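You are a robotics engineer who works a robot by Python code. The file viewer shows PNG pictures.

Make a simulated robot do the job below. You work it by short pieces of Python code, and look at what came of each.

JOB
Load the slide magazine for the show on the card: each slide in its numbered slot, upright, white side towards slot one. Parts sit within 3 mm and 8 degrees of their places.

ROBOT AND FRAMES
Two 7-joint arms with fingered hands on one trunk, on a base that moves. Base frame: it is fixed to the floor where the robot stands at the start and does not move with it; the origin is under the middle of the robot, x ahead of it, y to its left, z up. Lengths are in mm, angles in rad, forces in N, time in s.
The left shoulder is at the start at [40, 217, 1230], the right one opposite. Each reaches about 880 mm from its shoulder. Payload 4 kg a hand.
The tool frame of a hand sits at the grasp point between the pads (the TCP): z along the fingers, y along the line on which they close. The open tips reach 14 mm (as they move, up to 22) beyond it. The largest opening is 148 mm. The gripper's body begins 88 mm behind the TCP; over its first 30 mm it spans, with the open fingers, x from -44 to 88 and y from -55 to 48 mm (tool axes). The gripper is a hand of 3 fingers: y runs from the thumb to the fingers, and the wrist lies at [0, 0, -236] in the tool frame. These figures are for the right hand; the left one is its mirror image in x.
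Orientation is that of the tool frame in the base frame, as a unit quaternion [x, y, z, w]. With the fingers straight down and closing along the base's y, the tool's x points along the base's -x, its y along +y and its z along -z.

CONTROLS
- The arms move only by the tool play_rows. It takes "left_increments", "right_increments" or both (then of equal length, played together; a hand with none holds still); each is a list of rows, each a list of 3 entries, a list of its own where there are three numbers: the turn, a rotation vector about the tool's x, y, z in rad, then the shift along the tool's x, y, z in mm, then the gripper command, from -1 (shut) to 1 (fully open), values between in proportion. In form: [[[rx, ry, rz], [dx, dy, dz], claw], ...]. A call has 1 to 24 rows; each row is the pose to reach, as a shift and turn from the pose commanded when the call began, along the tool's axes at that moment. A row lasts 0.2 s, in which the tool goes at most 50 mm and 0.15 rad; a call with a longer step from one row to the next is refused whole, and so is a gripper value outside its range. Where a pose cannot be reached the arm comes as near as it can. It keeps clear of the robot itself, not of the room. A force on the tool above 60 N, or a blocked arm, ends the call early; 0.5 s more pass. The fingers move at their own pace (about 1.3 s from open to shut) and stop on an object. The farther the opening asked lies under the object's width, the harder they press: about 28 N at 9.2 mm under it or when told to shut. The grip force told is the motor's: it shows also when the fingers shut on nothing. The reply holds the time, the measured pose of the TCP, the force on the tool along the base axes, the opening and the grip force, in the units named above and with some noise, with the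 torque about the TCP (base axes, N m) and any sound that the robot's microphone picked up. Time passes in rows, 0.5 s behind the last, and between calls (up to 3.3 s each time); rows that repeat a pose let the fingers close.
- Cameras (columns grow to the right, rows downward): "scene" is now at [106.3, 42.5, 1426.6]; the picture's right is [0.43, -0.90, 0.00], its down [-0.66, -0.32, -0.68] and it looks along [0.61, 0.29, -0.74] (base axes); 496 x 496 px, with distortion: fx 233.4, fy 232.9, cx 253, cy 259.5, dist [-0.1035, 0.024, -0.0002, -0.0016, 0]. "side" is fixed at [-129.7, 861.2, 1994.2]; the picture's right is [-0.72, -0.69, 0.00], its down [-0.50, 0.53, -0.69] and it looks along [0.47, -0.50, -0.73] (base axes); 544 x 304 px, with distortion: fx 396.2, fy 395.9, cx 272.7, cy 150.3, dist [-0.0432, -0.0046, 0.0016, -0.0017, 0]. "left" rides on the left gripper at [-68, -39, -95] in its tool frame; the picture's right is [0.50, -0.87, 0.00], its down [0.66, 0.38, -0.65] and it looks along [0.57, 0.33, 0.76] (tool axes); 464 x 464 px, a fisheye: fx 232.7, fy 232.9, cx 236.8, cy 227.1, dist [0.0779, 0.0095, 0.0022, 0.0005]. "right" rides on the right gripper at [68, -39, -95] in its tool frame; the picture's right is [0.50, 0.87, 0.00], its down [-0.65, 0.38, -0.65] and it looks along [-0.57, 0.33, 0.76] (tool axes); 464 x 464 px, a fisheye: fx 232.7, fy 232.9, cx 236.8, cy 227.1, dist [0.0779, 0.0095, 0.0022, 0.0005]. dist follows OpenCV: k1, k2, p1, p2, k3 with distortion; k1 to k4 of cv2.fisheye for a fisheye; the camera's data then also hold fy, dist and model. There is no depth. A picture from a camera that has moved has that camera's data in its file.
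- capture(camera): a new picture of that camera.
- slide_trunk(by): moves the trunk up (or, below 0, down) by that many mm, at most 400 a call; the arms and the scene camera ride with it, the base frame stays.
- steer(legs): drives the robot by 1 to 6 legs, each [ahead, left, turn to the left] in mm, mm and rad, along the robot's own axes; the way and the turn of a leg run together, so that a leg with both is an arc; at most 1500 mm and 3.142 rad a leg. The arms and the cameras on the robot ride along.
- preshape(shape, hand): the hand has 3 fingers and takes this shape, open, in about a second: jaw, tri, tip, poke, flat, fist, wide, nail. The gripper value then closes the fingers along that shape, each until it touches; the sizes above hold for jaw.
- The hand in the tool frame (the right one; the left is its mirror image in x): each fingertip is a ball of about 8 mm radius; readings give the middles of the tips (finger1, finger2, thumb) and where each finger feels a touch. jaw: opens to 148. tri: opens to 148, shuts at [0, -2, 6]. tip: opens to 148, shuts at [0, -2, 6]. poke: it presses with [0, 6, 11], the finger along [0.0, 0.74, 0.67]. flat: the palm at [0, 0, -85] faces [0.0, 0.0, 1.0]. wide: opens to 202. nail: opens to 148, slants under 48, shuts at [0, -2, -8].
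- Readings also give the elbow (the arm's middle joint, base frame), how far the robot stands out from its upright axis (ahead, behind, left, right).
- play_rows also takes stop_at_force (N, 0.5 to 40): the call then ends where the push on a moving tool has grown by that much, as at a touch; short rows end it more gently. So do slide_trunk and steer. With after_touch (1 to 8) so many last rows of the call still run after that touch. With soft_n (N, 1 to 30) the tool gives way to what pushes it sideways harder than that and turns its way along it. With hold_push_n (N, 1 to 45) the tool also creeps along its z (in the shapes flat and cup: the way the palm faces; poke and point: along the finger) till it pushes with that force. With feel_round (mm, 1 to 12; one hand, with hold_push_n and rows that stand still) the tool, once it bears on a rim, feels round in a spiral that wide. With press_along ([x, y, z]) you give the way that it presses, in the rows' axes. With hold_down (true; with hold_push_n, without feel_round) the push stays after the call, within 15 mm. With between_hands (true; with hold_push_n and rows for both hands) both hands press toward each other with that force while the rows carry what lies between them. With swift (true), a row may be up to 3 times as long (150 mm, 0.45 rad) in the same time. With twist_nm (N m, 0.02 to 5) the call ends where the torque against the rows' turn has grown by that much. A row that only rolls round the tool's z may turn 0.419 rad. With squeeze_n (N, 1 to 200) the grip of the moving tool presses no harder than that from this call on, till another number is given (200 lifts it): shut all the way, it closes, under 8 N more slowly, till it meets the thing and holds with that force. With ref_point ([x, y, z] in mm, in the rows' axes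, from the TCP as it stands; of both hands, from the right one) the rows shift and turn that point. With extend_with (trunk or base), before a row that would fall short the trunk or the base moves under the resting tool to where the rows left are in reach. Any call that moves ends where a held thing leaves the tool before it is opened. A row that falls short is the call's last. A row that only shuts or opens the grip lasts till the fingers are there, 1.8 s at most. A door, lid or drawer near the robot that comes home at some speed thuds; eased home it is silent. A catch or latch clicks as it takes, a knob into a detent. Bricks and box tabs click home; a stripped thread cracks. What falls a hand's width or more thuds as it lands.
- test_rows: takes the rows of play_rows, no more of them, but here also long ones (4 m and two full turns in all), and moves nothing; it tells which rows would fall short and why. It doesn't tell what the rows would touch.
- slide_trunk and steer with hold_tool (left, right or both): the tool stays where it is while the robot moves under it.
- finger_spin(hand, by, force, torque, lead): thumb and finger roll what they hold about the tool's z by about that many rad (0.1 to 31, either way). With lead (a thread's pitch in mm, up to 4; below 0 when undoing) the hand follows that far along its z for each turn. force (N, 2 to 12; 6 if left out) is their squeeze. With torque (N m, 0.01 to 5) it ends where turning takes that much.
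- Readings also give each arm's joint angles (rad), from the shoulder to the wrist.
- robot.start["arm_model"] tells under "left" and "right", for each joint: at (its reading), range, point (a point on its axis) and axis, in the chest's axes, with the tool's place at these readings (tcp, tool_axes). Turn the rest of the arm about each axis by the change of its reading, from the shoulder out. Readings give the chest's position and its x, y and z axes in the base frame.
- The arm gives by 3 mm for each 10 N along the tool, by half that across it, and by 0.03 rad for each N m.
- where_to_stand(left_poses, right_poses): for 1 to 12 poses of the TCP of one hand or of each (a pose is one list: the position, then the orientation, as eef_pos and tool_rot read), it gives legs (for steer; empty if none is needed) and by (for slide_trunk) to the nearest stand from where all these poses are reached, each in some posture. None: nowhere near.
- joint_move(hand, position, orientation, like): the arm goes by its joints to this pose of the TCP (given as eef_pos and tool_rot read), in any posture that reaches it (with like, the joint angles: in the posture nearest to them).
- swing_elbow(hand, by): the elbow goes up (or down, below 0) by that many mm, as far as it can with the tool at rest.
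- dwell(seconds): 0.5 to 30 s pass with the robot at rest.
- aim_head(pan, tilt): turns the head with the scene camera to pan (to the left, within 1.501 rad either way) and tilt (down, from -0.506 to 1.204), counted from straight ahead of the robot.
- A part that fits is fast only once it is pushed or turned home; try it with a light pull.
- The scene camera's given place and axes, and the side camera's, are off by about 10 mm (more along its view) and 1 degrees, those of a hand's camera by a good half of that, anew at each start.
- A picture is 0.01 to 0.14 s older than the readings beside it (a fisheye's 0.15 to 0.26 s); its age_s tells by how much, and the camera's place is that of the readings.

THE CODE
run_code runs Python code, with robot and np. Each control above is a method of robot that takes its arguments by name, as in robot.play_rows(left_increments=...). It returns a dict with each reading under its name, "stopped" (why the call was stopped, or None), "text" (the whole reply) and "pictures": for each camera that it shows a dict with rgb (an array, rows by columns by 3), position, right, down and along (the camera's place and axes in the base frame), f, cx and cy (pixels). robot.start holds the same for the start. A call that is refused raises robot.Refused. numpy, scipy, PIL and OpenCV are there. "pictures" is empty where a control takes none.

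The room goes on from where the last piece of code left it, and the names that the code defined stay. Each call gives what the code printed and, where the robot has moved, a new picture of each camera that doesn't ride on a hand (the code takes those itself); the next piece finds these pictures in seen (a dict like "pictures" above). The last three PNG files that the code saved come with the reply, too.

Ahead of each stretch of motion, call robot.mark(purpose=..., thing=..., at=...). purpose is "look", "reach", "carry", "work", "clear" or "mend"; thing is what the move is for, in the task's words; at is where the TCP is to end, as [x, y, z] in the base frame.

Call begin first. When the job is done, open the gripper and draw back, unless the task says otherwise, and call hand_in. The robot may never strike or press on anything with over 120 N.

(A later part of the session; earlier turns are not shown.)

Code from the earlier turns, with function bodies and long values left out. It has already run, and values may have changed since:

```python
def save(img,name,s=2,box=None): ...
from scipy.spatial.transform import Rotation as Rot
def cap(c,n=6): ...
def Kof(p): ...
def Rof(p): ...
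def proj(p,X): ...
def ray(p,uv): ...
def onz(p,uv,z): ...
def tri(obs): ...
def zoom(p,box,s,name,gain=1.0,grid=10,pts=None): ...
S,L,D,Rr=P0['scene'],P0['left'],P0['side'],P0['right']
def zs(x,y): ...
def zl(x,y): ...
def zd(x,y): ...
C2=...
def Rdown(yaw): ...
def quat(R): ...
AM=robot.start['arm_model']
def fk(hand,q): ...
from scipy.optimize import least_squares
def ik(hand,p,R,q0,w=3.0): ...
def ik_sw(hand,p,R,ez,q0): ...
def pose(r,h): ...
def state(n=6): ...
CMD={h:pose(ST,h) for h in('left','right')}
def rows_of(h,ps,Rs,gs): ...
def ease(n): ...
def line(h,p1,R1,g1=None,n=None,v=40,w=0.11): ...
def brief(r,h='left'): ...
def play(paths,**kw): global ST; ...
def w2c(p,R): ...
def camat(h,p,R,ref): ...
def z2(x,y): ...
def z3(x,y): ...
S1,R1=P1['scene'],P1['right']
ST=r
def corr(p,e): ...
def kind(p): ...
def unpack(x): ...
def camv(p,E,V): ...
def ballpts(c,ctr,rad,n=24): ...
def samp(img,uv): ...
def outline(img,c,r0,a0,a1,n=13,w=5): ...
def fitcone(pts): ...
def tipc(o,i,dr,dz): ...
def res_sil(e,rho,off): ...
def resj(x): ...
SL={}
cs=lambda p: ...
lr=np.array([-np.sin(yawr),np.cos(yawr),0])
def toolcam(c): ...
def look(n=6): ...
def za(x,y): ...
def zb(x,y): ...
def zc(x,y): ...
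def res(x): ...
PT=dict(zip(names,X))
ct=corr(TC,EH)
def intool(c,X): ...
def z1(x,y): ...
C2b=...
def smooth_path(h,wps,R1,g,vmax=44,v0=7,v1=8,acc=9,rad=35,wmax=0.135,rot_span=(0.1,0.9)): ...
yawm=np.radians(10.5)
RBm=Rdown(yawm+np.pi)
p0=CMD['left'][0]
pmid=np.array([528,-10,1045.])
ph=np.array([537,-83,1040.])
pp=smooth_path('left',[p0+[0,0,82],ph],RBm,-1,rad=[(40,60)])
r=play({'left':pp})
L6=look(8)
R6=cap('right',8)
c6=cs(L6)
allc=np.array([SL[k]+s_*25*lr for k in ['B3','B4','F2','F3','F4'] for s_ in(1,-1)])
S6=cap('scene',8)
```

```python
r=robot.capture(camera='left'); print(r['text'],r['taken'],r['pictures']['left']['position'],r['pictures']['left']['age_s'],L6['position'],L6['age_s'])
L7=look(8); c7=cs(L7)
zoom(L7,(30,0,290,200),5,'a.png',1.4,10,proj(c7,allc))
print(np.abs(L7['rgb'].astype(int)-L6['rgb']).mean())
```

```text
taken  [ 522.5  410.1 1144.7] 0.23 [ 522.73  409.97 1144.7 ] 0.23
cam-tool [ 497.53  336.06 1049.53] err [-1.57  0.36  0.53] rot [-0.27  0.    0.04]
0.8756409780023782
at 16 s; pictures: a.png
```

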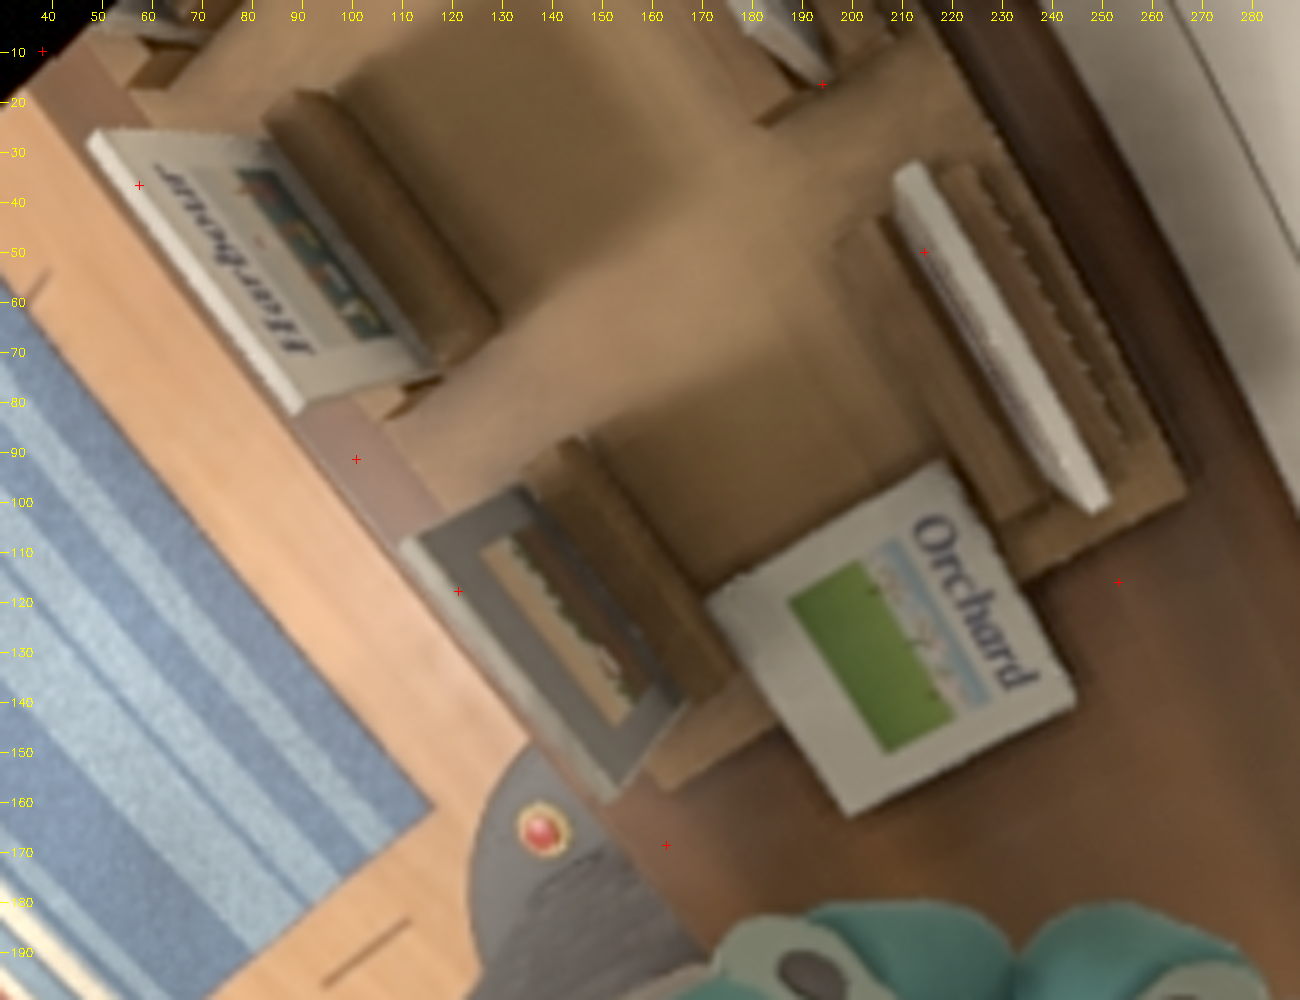

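```python
def za(x,y): return (30+x/5-.5,y/5-.5)
def pnp(c,pairs,sp=15,sr=0.02):
    f=lambda e: np.r_[np.concatenate([(proj(corr(c,e),X)[0]-uv)/0.4 for X,uv in pairs]),e[:3]/sp,e[3:]/sr]
    s=least_squares(f,np.zeros(6),loss='soft_l1',x_scale='jac'); print('pnp',s.x[:3],np.degrees(s.x[3:]),np.round(s.fun[:-6]*.4,1))
    return corr(c,s.x)
prs=[(PT['F3L'],za(93,137)),(PT['F3R'],za(299,411)),(PT['B4L'],za(908,166)),(PT['B4R'],za(1102,508)),(SL['F4']+25*lr,za(407,542)),(SL['F4']-25*lr,za(612,797))]
c7=pnp(cs(L7),prs,sr=0.006)
cor=[za(707,600),za(938,460),za(1076,699),za(848,812)]   # bottom-left, top-left, top-right, bottom-right of the white face
SQ=np.array([[-25,25,0],[25,25,0],[25,-25,0],[-25,-25,0.]])
def fitsq(cams_uv,x0):
    def f(x):
        X=Rot.from_rotvec(x[3:]).apply(SQ)+x[:3]
        return np.concatenate([(proj(c,X)-np.array(uv)).ravel()*w for c,uv,w in cams_uv])
    s=least_squares(f,x0); X=Rot.from_rotvec(s.x[3:]).apply(SQ)+s.x[:3]; print(s.x[:3],np.degrees(s.x[3:]),np.round(s.fun,1)); print(X); return s.x,X
xs,Xs=fitsq([(c7,cor,1)],np.r_[470,335,926,0,0,0.2])
print('board corners',onz(c7,za(1185,492),924),onz(c7,za(667,790),924))
print('front edge',[onz(c7,za(*q),921) for q in[(30,92),(410,580),(540,745),(705,945)]])
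# depth of the failed grip
def fit_top(c,uvL,uvR):
    dL,dR=ray(c,uvL),ray(c,uvR)
    f=lambda x:[np.linalg.norm(x[0]*dL-x[1]*dR)-50,(x[0]*dL-x[1]*dR)[2]]
    x=least_squares(f,[100,130]).x; return c['position']+x[0]*dL,c['position']+x[1]*dR
print('failed grip',fit_top(ct,zc(421,424),zc(722,850)))
```

```text
pnp [ 2.29  5.91 10.7 ] [-0.28  0.39 -1.11] [-2.6 -1.1  0.7 -0.7 -4.   0.  -0.5  0.4  0.9 -0.1  4.4  1.7]
[475.4  339.97 920.81] [-0.9  -1.92  9.22] [-0.2 -0.1  0.2 -0.1 -0.4  0.1  0.5  0.1]
[[446.74 360.64 919.55]
 [496.06 368.66 921.16]
 [504.06 319.31 922.07]
 [454.74 311.29 920.46]]
board corners [534.15 350.35 924.  ] [423.61 330.3  924.  ]
front edge [array([374.53, 503.25, 921.  ]), array([395.68, 388.29, 921.  ]), array([402.44, 348.18, 921.  ]), array([412.25, 294.22, 921.  ])]
failed grip (array([-24.57,  -3.69,  -1.68]), array([25.42, -3.1 , -1.68]))
at 16 s; pictures: none, as the robot has not moved
```

```python
def Rlev(h,thumb_up=True,pitch=0):
    z=np.array([np.cos(h)*np.cos(pitch),np.sin(h)*np.cos(pitch),-np.sin(pitch)]); up=np.array([np.cos(h)*np.sin(pitch),np.sin(h)*np.sin(pitch),np.cos(pitch)])
    y=-up if thumb_up else up
    return np.c_[np.cross(y,z),y,z]
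pe=np.array([418,215,921.])
for h in (11,0,-10,-20):
  for tu in (True,False):
    Rl=Rlev(np.radians(h),tu)
    w=robot.where_to_stand(left_poses=[pe.tolist()+quat(Rl),(pe-40*Rl[:,2]).tolist()+quat(Rl)])['text'].replace('\n',' ')
    print(h,tu,w)
for h in (11,-10):
    Rl=Rlev(np.radians(h))
    t=robot.test_rows(left_increments=rows_of('left',[np.array([400,230,1000.]),pe-40*Rl[:,2],pe],[Rlev(np.radians(h),True,0.6),Rl,Rl],[-0.4]*3))
    print(h,t['text'])
for base in [(104,-50),(4,-70),(-50,-80),(-100,-90),(60,-200)]:
  for h in (11,-10):
    Rb=Rot.from_euler('z',0.183).as_matrix(); Rl=Rlev(np.radians(h))
    p=Rb.T@(pe-np.array([base[0],base[1],0]))-np.array([0,4,1229.2])
    for ez in (-250,-150):
        q,e=ik_sw('left',p,Rb.T@Rl,ez,np.array([0.2,0.6,-0.6,2.0,-1.5,0.8,0]))
        print(base,h,q,round(e,1),fk('left',q)[2][3],fk('left',q)[2][5])
```

```text
11 True legs: [] by: 0.0
11 False legs: [] by: 0.0
0 True legs: [] by: 0.0
0 False legs: [] by: 0.0
-10 True legs: [] by: 0.0
-10 False legs: [] by: 0.0
-20 True legs: [] by: 0.0
-20 False legs: [] by: 0.0
11 left hand would fall short: row 1, 2, 3 (row 1: joint 4 at its end (1 is at the shoulder); short by 82.0 mm and 0.524 rad; another posture of the arm reaches the last pose; with extend_with the robot looks for a place from which the rows are in reach)
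left fingertips at the last pose, as now bent (base frame): [[425.0, 223.0, 919.0], [427.0, 211.0, 918.0], [426.0, 217.0, 930.0]]
-10 left hand would fall short: row 1, 2, 3 (row 1: joint 4 at its end (1 is at the shoulder); short by 78.0 mm and 0.541 rad; another posture of the arm reaches the last pose; with extend_with the robot looks for a place from which the rows are in reach)
left fingertips at the last pose, as now bent (base frame): [[427.0, 220.0, 919.0], [425.0, 209.0, 918.0], [426.0, 215.0, 930.0]]
(104, -50) 11 [ 0.28  0.85 -1.59  2.32 -0.69 -1.9  -0.85] 0.0 [ 109.35  470.26 -250.  ] [ 121.39  197.34 -308.21]
(104, -50) 11 [ 0.87  0.7  -2.35  2.33  0.14 -2.86  0.04] 6.5 [ 245.92  433.81 -203.2 ] [ 124.56  203.9  -305.37]
(104, -50) -10 [-0.51  0.76 -0.41  2.28 -1.36 -0.45 -1.17] 0.0 [ -73.34  457.09 -250.  ] [ 136.28  281.9  -308.2 ]
(104, -50) -10 [ 0.93  0.96 -2.39  2.28 -0.76 -1.88 -0.47] 0.0 [ 205.21  501.56 -150.  ] [ 136.29  281.92 -308.21]
(4, -70) 11 [ 0.37  0.81 -1.34  2.17 -0.6  -1.59 -0.98] 0.0 [ 140.62  459.16 -250.  ] [ 223.35  198.8  -308.21]
(4, -70) 11 [ 1.12  0.64 -2.37  2.17  0.18 -2.52 -0.02] 0.0 [ 302.21  415.11 -150.  ] [ 223.35  198.83 -308.21]
(4, -70) -10 [-0.04  0.87 -0.71  2.11 -1.04 -0.6  -1.17] 0.0 [  48.85  480.25 -250.  ] [ 238.25  283.37 -308.2 ]
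(4, -70) -10 [ 0.84  1.01 -1.92  2.11 -0.81 -1.36 -0.62] 0.0 [ 192.07  508.9  -150.  ] [ 238.25  283.38 -308.21]
(-50, -80) 11 [ 0.44  0.77 -1.27  2.05 -0.56 -1.45 -1.02] 0.0 [ 164.85  447.34 -250.  ] [ 278.27  198.8  -308.21]
(-50, -80) 11 [ 1.09  0.69 -2.17  2.05 -0.06 -2.1  -0.32] 0.0 [ 291.42  428.65 -150.  ] [ 278.27  198.83 -308.21]
(-50, -80) -10 [ 0.15  0.85 -0.8   1.98 -0.98 -0.58 -1.15] 0.0 [  96.98  473.49 -250.  ] [ 293.17  283.37 -308.21]
(-50, -80) -10 [ 0.89  0.97 -1.84  1.98 -0.8  -1.22 -0.61] 0.0 [ 210.65  498.29 -150.  ] [ 293.17  283.39 -308.21]
(-100, -90) 11 [ 0.5   0.72 -1.21  1.91 -0.54 -1.31 -1.06] 0.0 [ 187.68  433.18 -250.  ] [ 329.26  199.54 -308.21]
(-100, -90) 11 [ 1.08  0.69 -2.04  1.91 -0.15 -1.85 -0.45] 0.0 [ 292.91  426.87 -150.  ] [ 329.26  199.56 -308.21]
(-100, -90) -10 [ 0.3   0.8  -0.85  1.84 -0.97 -0.51 -1.13] 0.0 [ 136.02  461.07 -250.  ] [ 344.15  284.11 -308.21]
(-100, -90) -10 [ 0.93  0.91 -1.79  1.84 -0.81 -1.09 -0.58] 0.0 [ 231.11  484.65 -150.  ] [ 344.16  284.12 -308.21]
(60, -200) 11 [-0.44  0.78 -0.24  2.15 -1.03 -0.67 -1.18] 0.0 [ -48.3   466.87 -250.  ] [ 191.95  336.81 -308.2 ]
(60, -200) 11 [ 0.3   1.2  -1.37  2.15 -0.77 -1.47 -0.6 ] 0.0 [  90.06  543.25 -150.  ] [ 191.95  336.83 -308.21]
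(60, -200) -10 [-0.49  0.78  0.03  1.98 -2.86 -0.22  0.53] 1.1 [ -58.61  473.02 -239.86] [ 206.9   420.45 -308.92]
(60, -200) -10 [-0.32  1.18 -0.51  1.98 -1.6  -0.7  -0.3 ] 0.0 [  13.88  546.93 -150.  ] [ 206.85  421.41 -308.21]
at 16 s; pictures: scene, side
```

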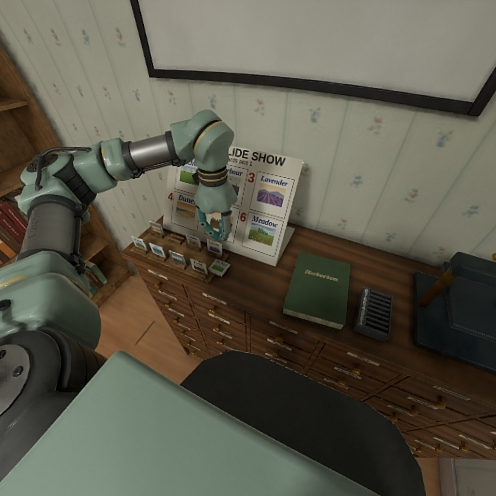

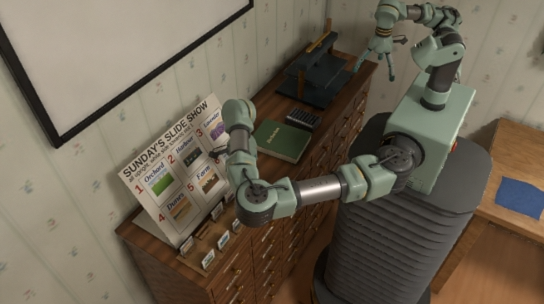

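```python
def hold(pp,k):
    ps,Rs,gs=pp; return list(ps)+[ps[-1]]*k,list(Rs)+[Rs[-1]]*k,list(gs)+[gs[-1]]*k
CP=np.array(ST['chest position']); CA=np.array(ST['chest axes']).T; print(CP)
rng=np.random.default_rng(0)
def sols(p,R,n=40,hand='left'):
    rg=np.array(AM[hand]['range']); out=[]
    for _ in range(n):
        q,e=ik(hand,*w2c(p,R),rng.uniform(rg[:,0],rg[:,1]),w=0.05)
        if e<0.5 and np.min(np.minimum(q-rg[:,0],rg[:,1]-q))>0.12 and not any(np.abs(q-o).max()<0.35 for o in out): out.append(q)
    return out
def fkw(q,hand='left'):
    a,b,c=fk(hand,q); return CP+CA@a,CA@b,CP+c@CA.T
for h in (5,-10):
    for q in sorted(sols(pe-45*Rlev(np.radians(h))[:,2],Rlev(np.radians(h))),key=lambda q:q[5]):
        print(h,q,'elbow',fkw(q)[2][3])
```

```text
[ 106.2  -48.7 1226.2]
5 [ 0.06  0.97 -1.49  2.37 -0.95 -1.69 -0.89] elbow [ 68.29 450.29 996.03]
5 [ 2.7   2.32  2.32  2.37 -1.19 -1.15 -1.13] elbow [-36.55 400.05 980.23]
5 [-0.49  0.8  -0.76  2.37 -1.22 -1.09 -1.15] elbow [-46.84 391.51 978.5 ]
5 [-0.77  0.33 -0.2   2.37 -1.48 -0.33 -1.4 ] elbow [-133.76  241.42  957.59]
5 [-0.79  0.11 -0.02  2.37 -2.03 -0.01 -1.05] elbow [-138.07  165.6   951.59]
5 [-0.76 -0.22  0.23  2.37 -1.71  0.48 -1.66] elbow [-105.48   57.05  947.47]
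5 [-0.39  0.86 -0.91  2.37  1.3   1.23  1.36] elbow [-22.08 410.69 982.79]
5 [ 0.42  0.94 -1.94  2.37  1.01  2.06  1.08] elbow [ 139.32  457.06 1004.76]
5 [ 0.67  0.84 -2.28  2.37  0.8   2.43  0.87] elbow [ 200.25  447.65 1011.1 ]
-10 [ 0.52  1.15 -2.    2.32 -1.06 -1.61 -0.62] elbow [ 120.69  498.85 1070.31]
-10 [ 0.22  1.18 -1.63  2.32 -1.16 -1.42 -0.7 ] elbow [  79.34  495.41 1064.04]
-10 [-0.67 -0.07  0.4   2.32  1.87 -0.82  1.93] elbow [-97.14 118.88 924.56]
-10 [-0.65  0.9  -0.46  2.32 -1.53 -0.66 -0.88] elbow [ -65.96  420.65 1022.49]
-10 [-0.77  0.32  0.1   2.32  2.09 -0.25  1.47] elbow [-134.43  245.1   959.21]
-10 [-0.77  0.57 -0.1   2.32 -2.16 -0.19 -0.56] elbow [-122.77  326.13  985.91]
-10 [-0.78  0.45 -0.    2.32 -0.24  0.11 -2.64] elbow [-131.68  288.42  973.05]
-10 [-0.76  0.2   0.19  2.32 -1.42  0.41 -1.65] elbow [-130.41  206.26  947.62]
-10 [-0.69  0.83 -0.36  2.32  1.26  0.55  1.98] elbow [ -82.68  401.52 1014.46]
-10 [2.68 2.09 2.38 2.32 1.26 0.93 1.8 ] elbow [ -19.12  458.65 1040.2 ]
-10 [-0.02  1.17 -1.33  2.32  1.21  1.27  1.68] elbow [  48.6   488.65 1058.11]
-10 [ 0.5   1.15 -1.97  2.32  1.13  1.6   1.57] elbow [ 116.8   498.82 1069.86]
at 16 s; pictures: none, as the robot has not moved
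```

```python
robot.mark(purpose='mend',thing='fallen Orchard slide',at=[475,340,940])
r=robot.dwell(seconds=0.5); ST=r; brief(r)
L7=look(8); c7=cs(L7)
zoom(L7,(30,0,290,200),5,'a.png',1.4,10,proj(c7,allc))
```

```text
t 16.6 stop None pos [ 499.   337.1 1050.5] err [-0.1  1.4  1.5] roterr deg [0. 0. 0.] F [0.6, -0.6, -0.6] open 0.0 ff 8.2
  tips [[-5.7, 3.1, 6.7], [6.5, 2.6, 5.2], [0.6, -7.2, 6.0]] q [1.642, 0.991, -1.47, 1.892, -2.215, 2.122, 0.199] elbow [269.3, 495.2, 1244.5]
   ['left_mean force: [0.23, -0.08, -0.06]']
cam-tool [ 499.22  334.77 1049.45] err [ 0.12 -0.93  0.45] rot [0.03 0.   0.04]
at 17 s; pictures: scene, side, a.png
```

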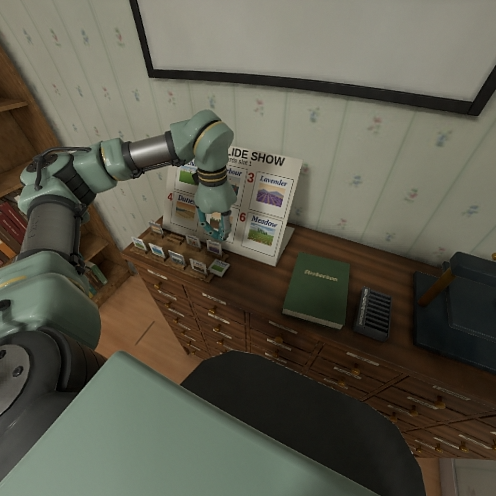

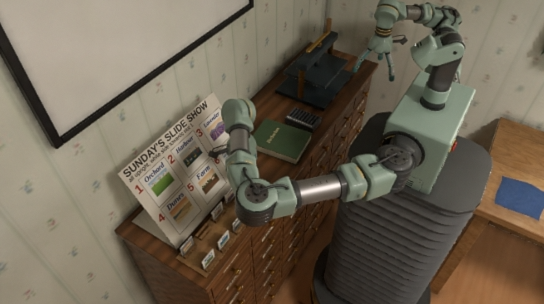

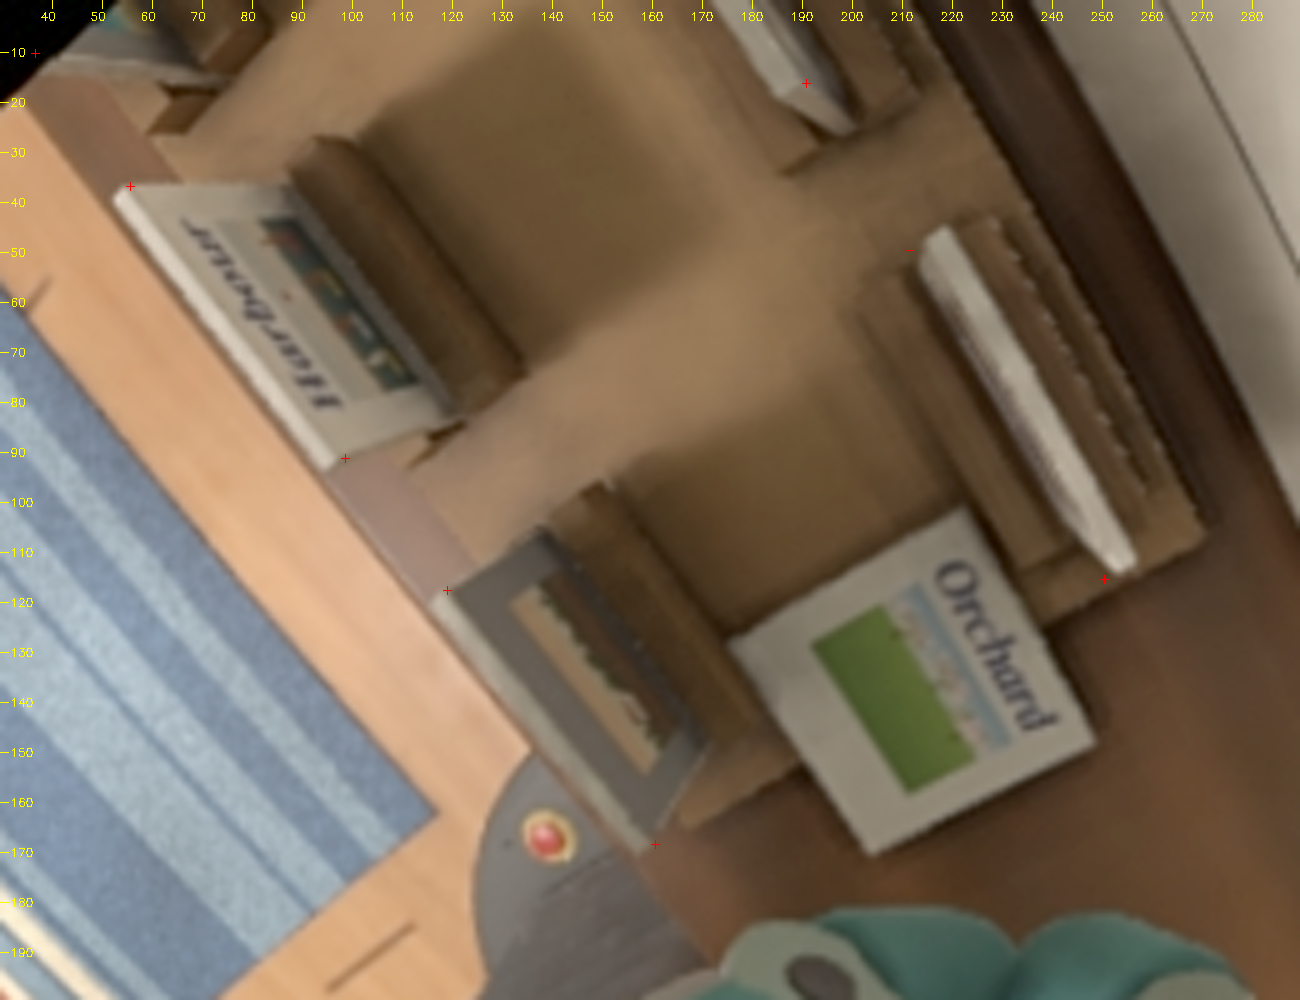

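```python
prs=[(PT['F3L'],za(119,192)),(PT['F3R'],za(332,466)),(PT['B3R'],za(795,92)),(SL['F4']+25*lr,za(436,598)),(SL['F4']-25*lr,za(643,849))]
c7=pnp(cs(L7),prs,sp=1.5,sr=0.003)
cor=[za(728,641),za(962,506),za(1097,741),za(871,855)]
xs,Xs=fitsq([(c7,cor,1)],np.r_[470,335,926,0,0,0.2])
S7=cap('scene',8)
for z in (924,926,928): print(z,np.array([onz(c7,u,z) for u in cor]).round(1).tolist())
print('B4',fit_top(c7,za(937,231),za(1128,568)))
print('board corners',onz(c7,za(1207,538),924),onz(c7,za(688,830),924))
print('front edge',[onz(c7,za(*q),921) for q in[(22,110),(430,607),(532,750),(700,955)]])
zoom(S7,(195,245,240,290),20,'b.png',1.4,5,proj(cs(S7),Xs))
zoom(L7,(150,80,280,190),9,'a.png',1.6,10)
```

```text
pnp [ 1.06 -1.01 -0.12] [-0.   -0.24  0.02] [ 0.2  0.   0.1  0.  -0.3 -0.2 -0.1 -0.2  0.2  0.4]
[481.29 341.43 927.99] [-1.53 -0.73 10.62] [ 0.   0.3  0.1 -0.4 -0.3  0.2  0.1 -0.2]
[[452.12 361.38 927.04]
 [501.26 370.6  927.56]
 [510.46 321.48 928.94]
 [461.32 312.26 928.43]]
924 [[451.2, 361.1, 924.0], [500.6, 369.8, 924.0], [510.4, 319.7, 924.0], [459.8, 310.2, 924.0]]
926 [[451.9, 361.5, 926.0], [500.8, 370.1, 926.0], [510.6, 320.5, 926.0], [460.4, 311.1, 926.0]]
928 [[452.6, 361.8, 928.0], [501.1, 370.4, 928.0], [510.7, 321.3, 928.0], [461.0, 311.9, 928.0]]
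B4 (array([515.17, 411.79, 975.15]), array([525.27, 362.82, 975.15]))
board corners [540.08 351.69 924.  ] [426.13 328.09 924.  ]
front edge [array([368.35, 511.71, 921.  ]), array([397.18, 389.76, 921.  ]), array([401.82, 355.09, 921.  ]), array([413.03, 298.66, 921.  ])]
at 17 s; pictures: b.png, a.png
```

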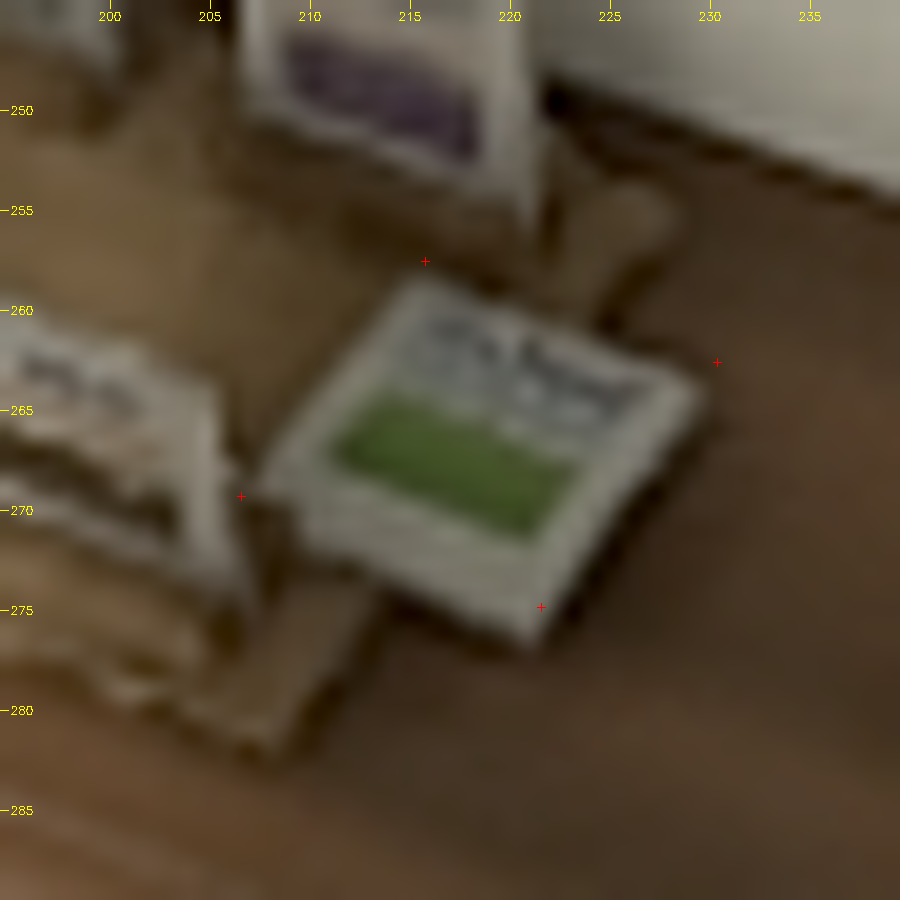

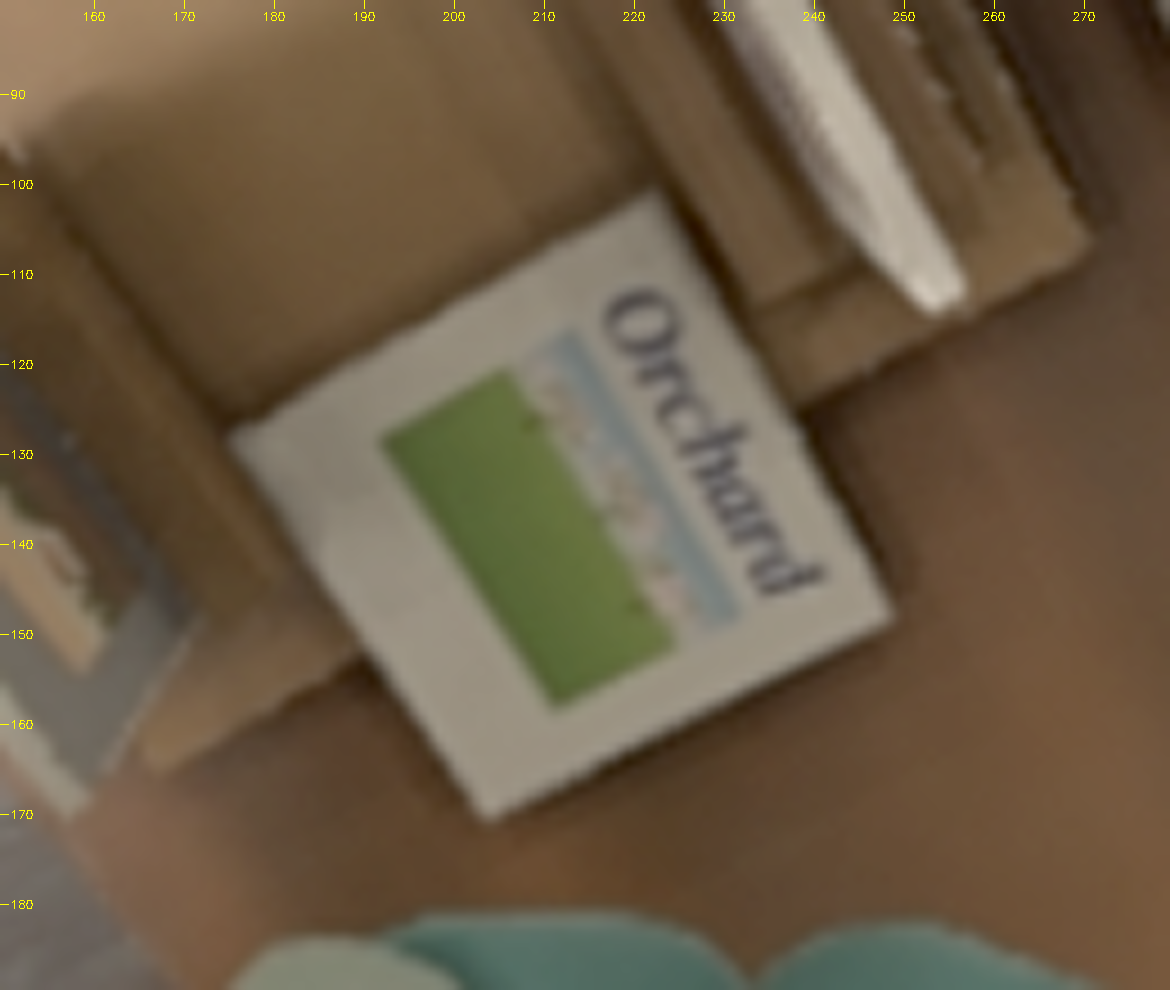

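```python
SL['B4']=np.array([520.2,387.3,974.7])
psi=np.radians(281); Rp=Rdown(psi); G_PR=-0.757
robot.mark(purpose='mend',thing='fallen Orchard slide',at=[481,341,944])
p0,R0=CMD['left']; rv=Rot.from_matrix(Rp@R0.T).as_rotvec(); print(rv)
n=13; u=np.arange(1,n+1)/n; u=0.8*u+0.2*(3*u*u-2*u**3)
pa=np.array([481.3,341.4,1002.])
ps=[p0+(pa-p0)*t for t in u]; Rs=[Rot.from_rotvec(rv*t).as_matrix()@R0 for t in u]; gs=[-1+(G_PR+1)*min(1,3*t) for t in u]
for z in (984,968,957,952): ps.append(np.r_[pa[:2],z]); Rs.append(Rp); gs.append(G_PR)
pp=hold((ps,Rs,gs),1)
print(robot.test_rows(left_increments=rows_of('left',*pp))['text'])
r=play({'left':pp})
L8=look(6); c8=cs(L8)
zoom(L8,(0,0,464,464),2,'a.png',1.3,0,proj(c8,Xs))
```

```text
[-0.   -0.01  1.56]
every row is in reach
left fingertips at the last pose, as now bent (base frame): [[477.0, 338.0, 946.0], [489.0, 340.0, 947.0], [481.0, 349.0, 947.0]]
t 21.0 stop None pos [481.7 342.  951.8] err [ 0.4  0.6 -0.2] roterr deg [-0.13  0.1  -0.09] F [-0.4, 1.0, -0.4] open 19.7 ff 0.1
  tips [[-14.8, 9.2, 6.1], [15.2, 7.5, 5.2], [0.0, -17.1, 5.3]] q [1.201, 1.025, -1.192, 1.955, -2.435, 2.091, 1.756] elbow [249.8, 498.3, 1161.6]
   ["left joints allow a turn about the tool's z of: [5.061, -1.571]"]
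cam-tool [481.12 342.03 951.22] err [-0.18  0.63 -0.78] rot [-0.14  0.19  0.04]
at 21 s; pictures: scene, side, a.png
```

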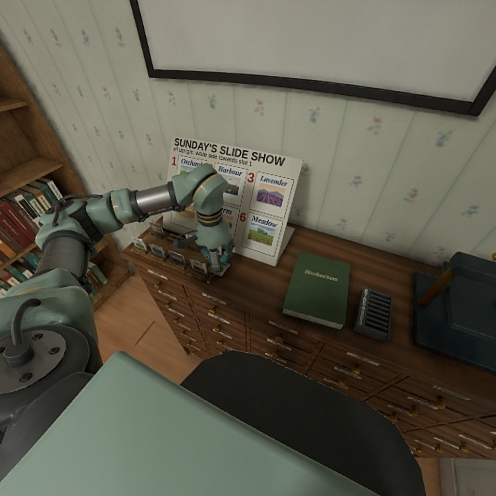

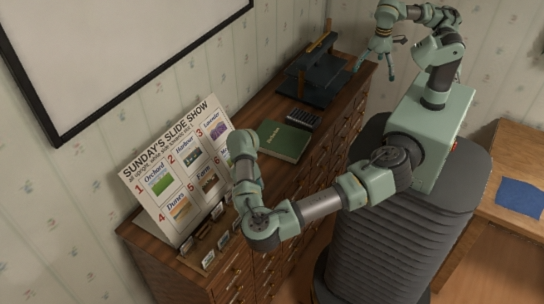

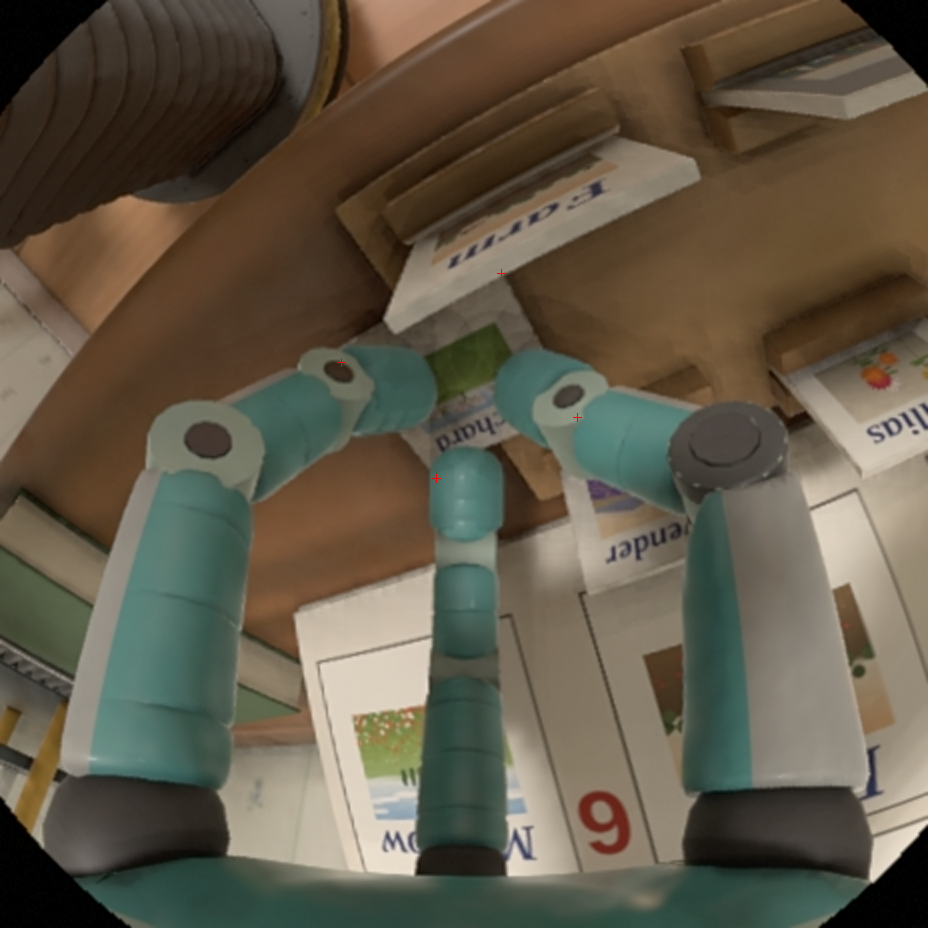

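```python
robot.mark(purpose='mend',thing='fallen Orchard slide, slid off the rack',at=(CMD['left'][0]-48*lr).tolist())
p0,R0=CMD['left']
ps=[p0]*6+[p0-48*lr*t for t in ease(9)]; ps+=[ps[-1]]
r=play({'left':(ps,[R0]*len(ps),[G_PR]*len(ps))},hold_push_n=2.5)
L9=look(6); c9=cs(L9)
zoom(L9,(0,0,464,464),2,'a.png',1.3,0)
```

```text
t 24.6 stop None pos [490.7 295.5 939.1] err [ -0.74   1.02 -12.9 ] roterr deg [-0.13  0.1  -0.09] F [-0.2, 0.0, 0.1] open 18.4 ff 0.1
  tips [[-13.9, 8.9, 4.7], [14.9, 7.9, 6.7], [0.0, -17.1, 5.3]] q [1.185, 0.915, -1.21, 1.979, -2.485, 2.11, 1.869] elbow [280.2, 477.2, 1147.4]
   ['left_touch: [-, -, [5.3, -18.7, 15.4]]', "left joints allow a turn about the tool's z of: [5.236, -1.396]"]
cam-tool [491.92 296.19 939.45] err [  0.48   1.7  -12.55] rot [-0.07  0.14  0.07]
at 25 s; pictures: scene, side, a.png
```

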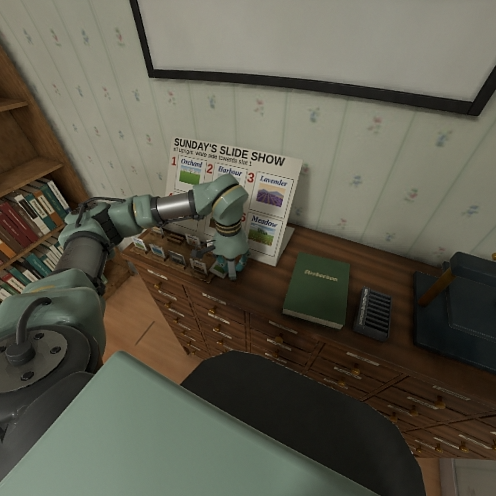

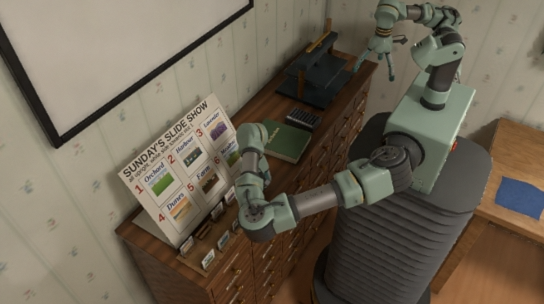

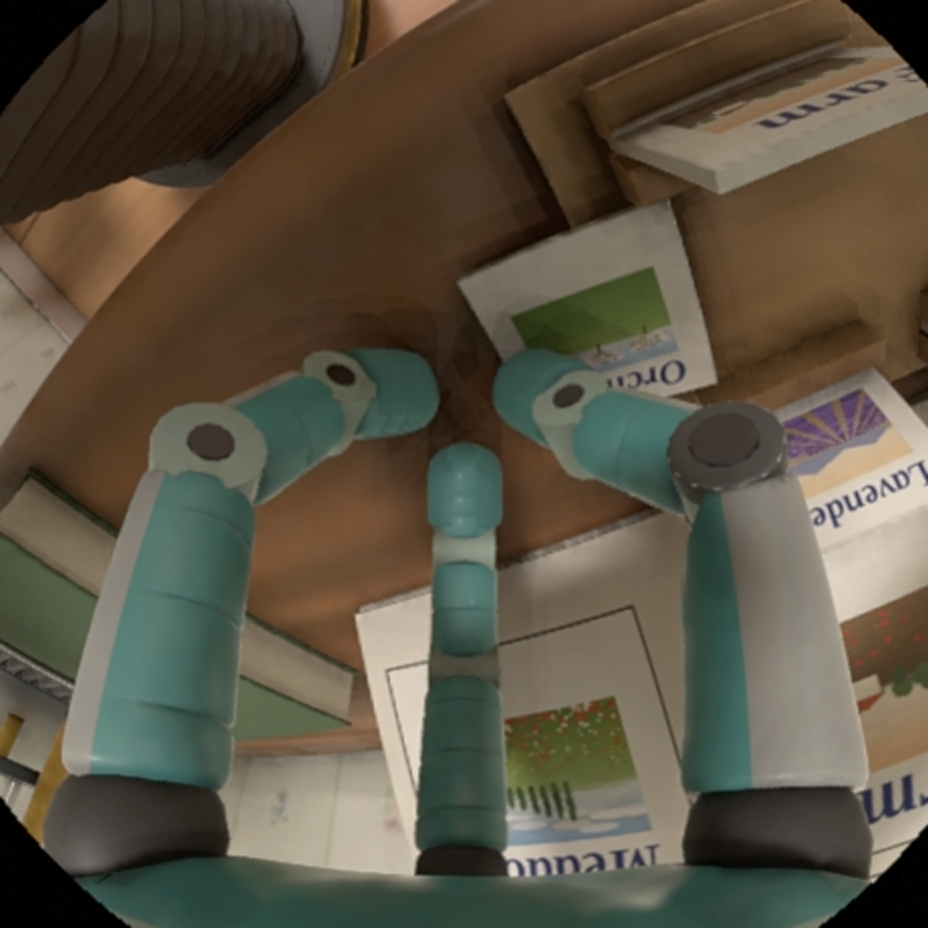

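```python
CMD['left']=(np.r_[CMD['left'][0][:2],939.3],CMD['left'][1])
print(r['text'])
zoom(L9,(210,30,400,230),6,'a.png',1.5,10,proj(c9,np.vstack([Xs,[[426.13,328.09,924.5],SL['F4']-25*lr]])))
```

```text
clock: 24.6
left_eef_pos: [490.7, 295.5, 939.1]
left_tool_rot: [0.995, 0.095, -0.001, 0.001]
left_contact_force: [-0.2, 0.0, 0.1]
left_moment: [0.01, -0.02, 0.0]
left_opening: 18.4
left_finger_force: 0.1
left_shape: jaw
left_fingertips: [[-13.9, 8.9, 4.7], [14.9, 7.9, 6.7], [0.0, -17.1, 5.3]]
left_touch: [-, -, [5.3, -18.7, 15.4]]
left_joint angles: [1.185, 0.915, -1.21, 1.979, -2.485, 2.11, 1.869]
left_elbow: [280.2, 477.2, 1147.4]
right_eef_pos: [467.9, -351.8, 1109.9]
right_tool_rot: [-0.172, 0.985, 0.0, -0.001]
right_contact_force: [0.2, 0.1, 0.9]
right_moment: [0.02, 0.03, 0.01]
right_opening: 147.8
right_finger_force: 0.0
right_shape: jaw
right_fingertips: [[70.6, 42.0, 6.2], [-70.4, 41.3, 6.2], [0.1, -81.7, 5.9]]
right_joint angles: [2.002, 1.377, -1.571, 2.325, -2.049, 2.288, 1.566]
right_elbow: [333.5, -588.0, 1269.3]
left joints allow a turn about the tool's z of: [5.236, -1.396]
trunk travel left (down, up): [-400.0, 106.0]
robot x, y, heading: [104.2, -50.2, 0.183]
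stands out: [504.0, 276.0, 563.0, 637.0]
chest position: [106.4, -50.1, 1226.5]
chest axes: [[0.9837, 0.1798, -0.0034], [-0.1798, 0.9837, 0.0005], [0.0035, 0.0002, 1.0]]
head pan, tilt: [0.449, 0.826]
at 25 s; pictures: a.png
```

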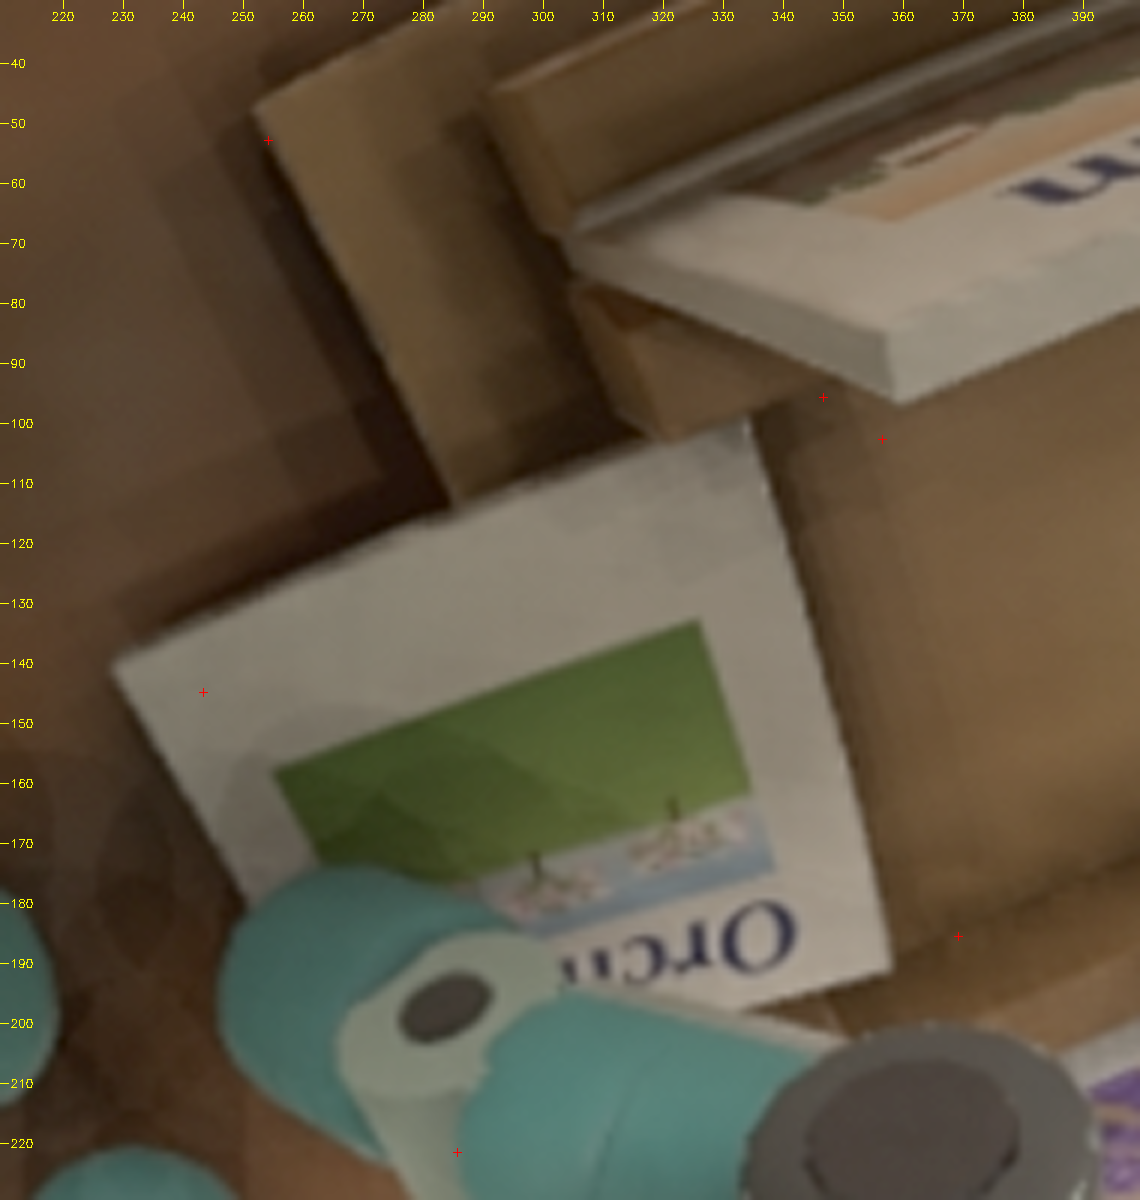

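```python
zoom(L8,(150,10,464,180),4,'a.png',1.5,10)
zoom(L8,(130,160,464,330),4,'b.png',1.5,10)
zoom(L9,(160,10,464,330),3,'c.png',1.5,10)
```

```text
at 25 s; pictures: a.png, b.png, c.png
```

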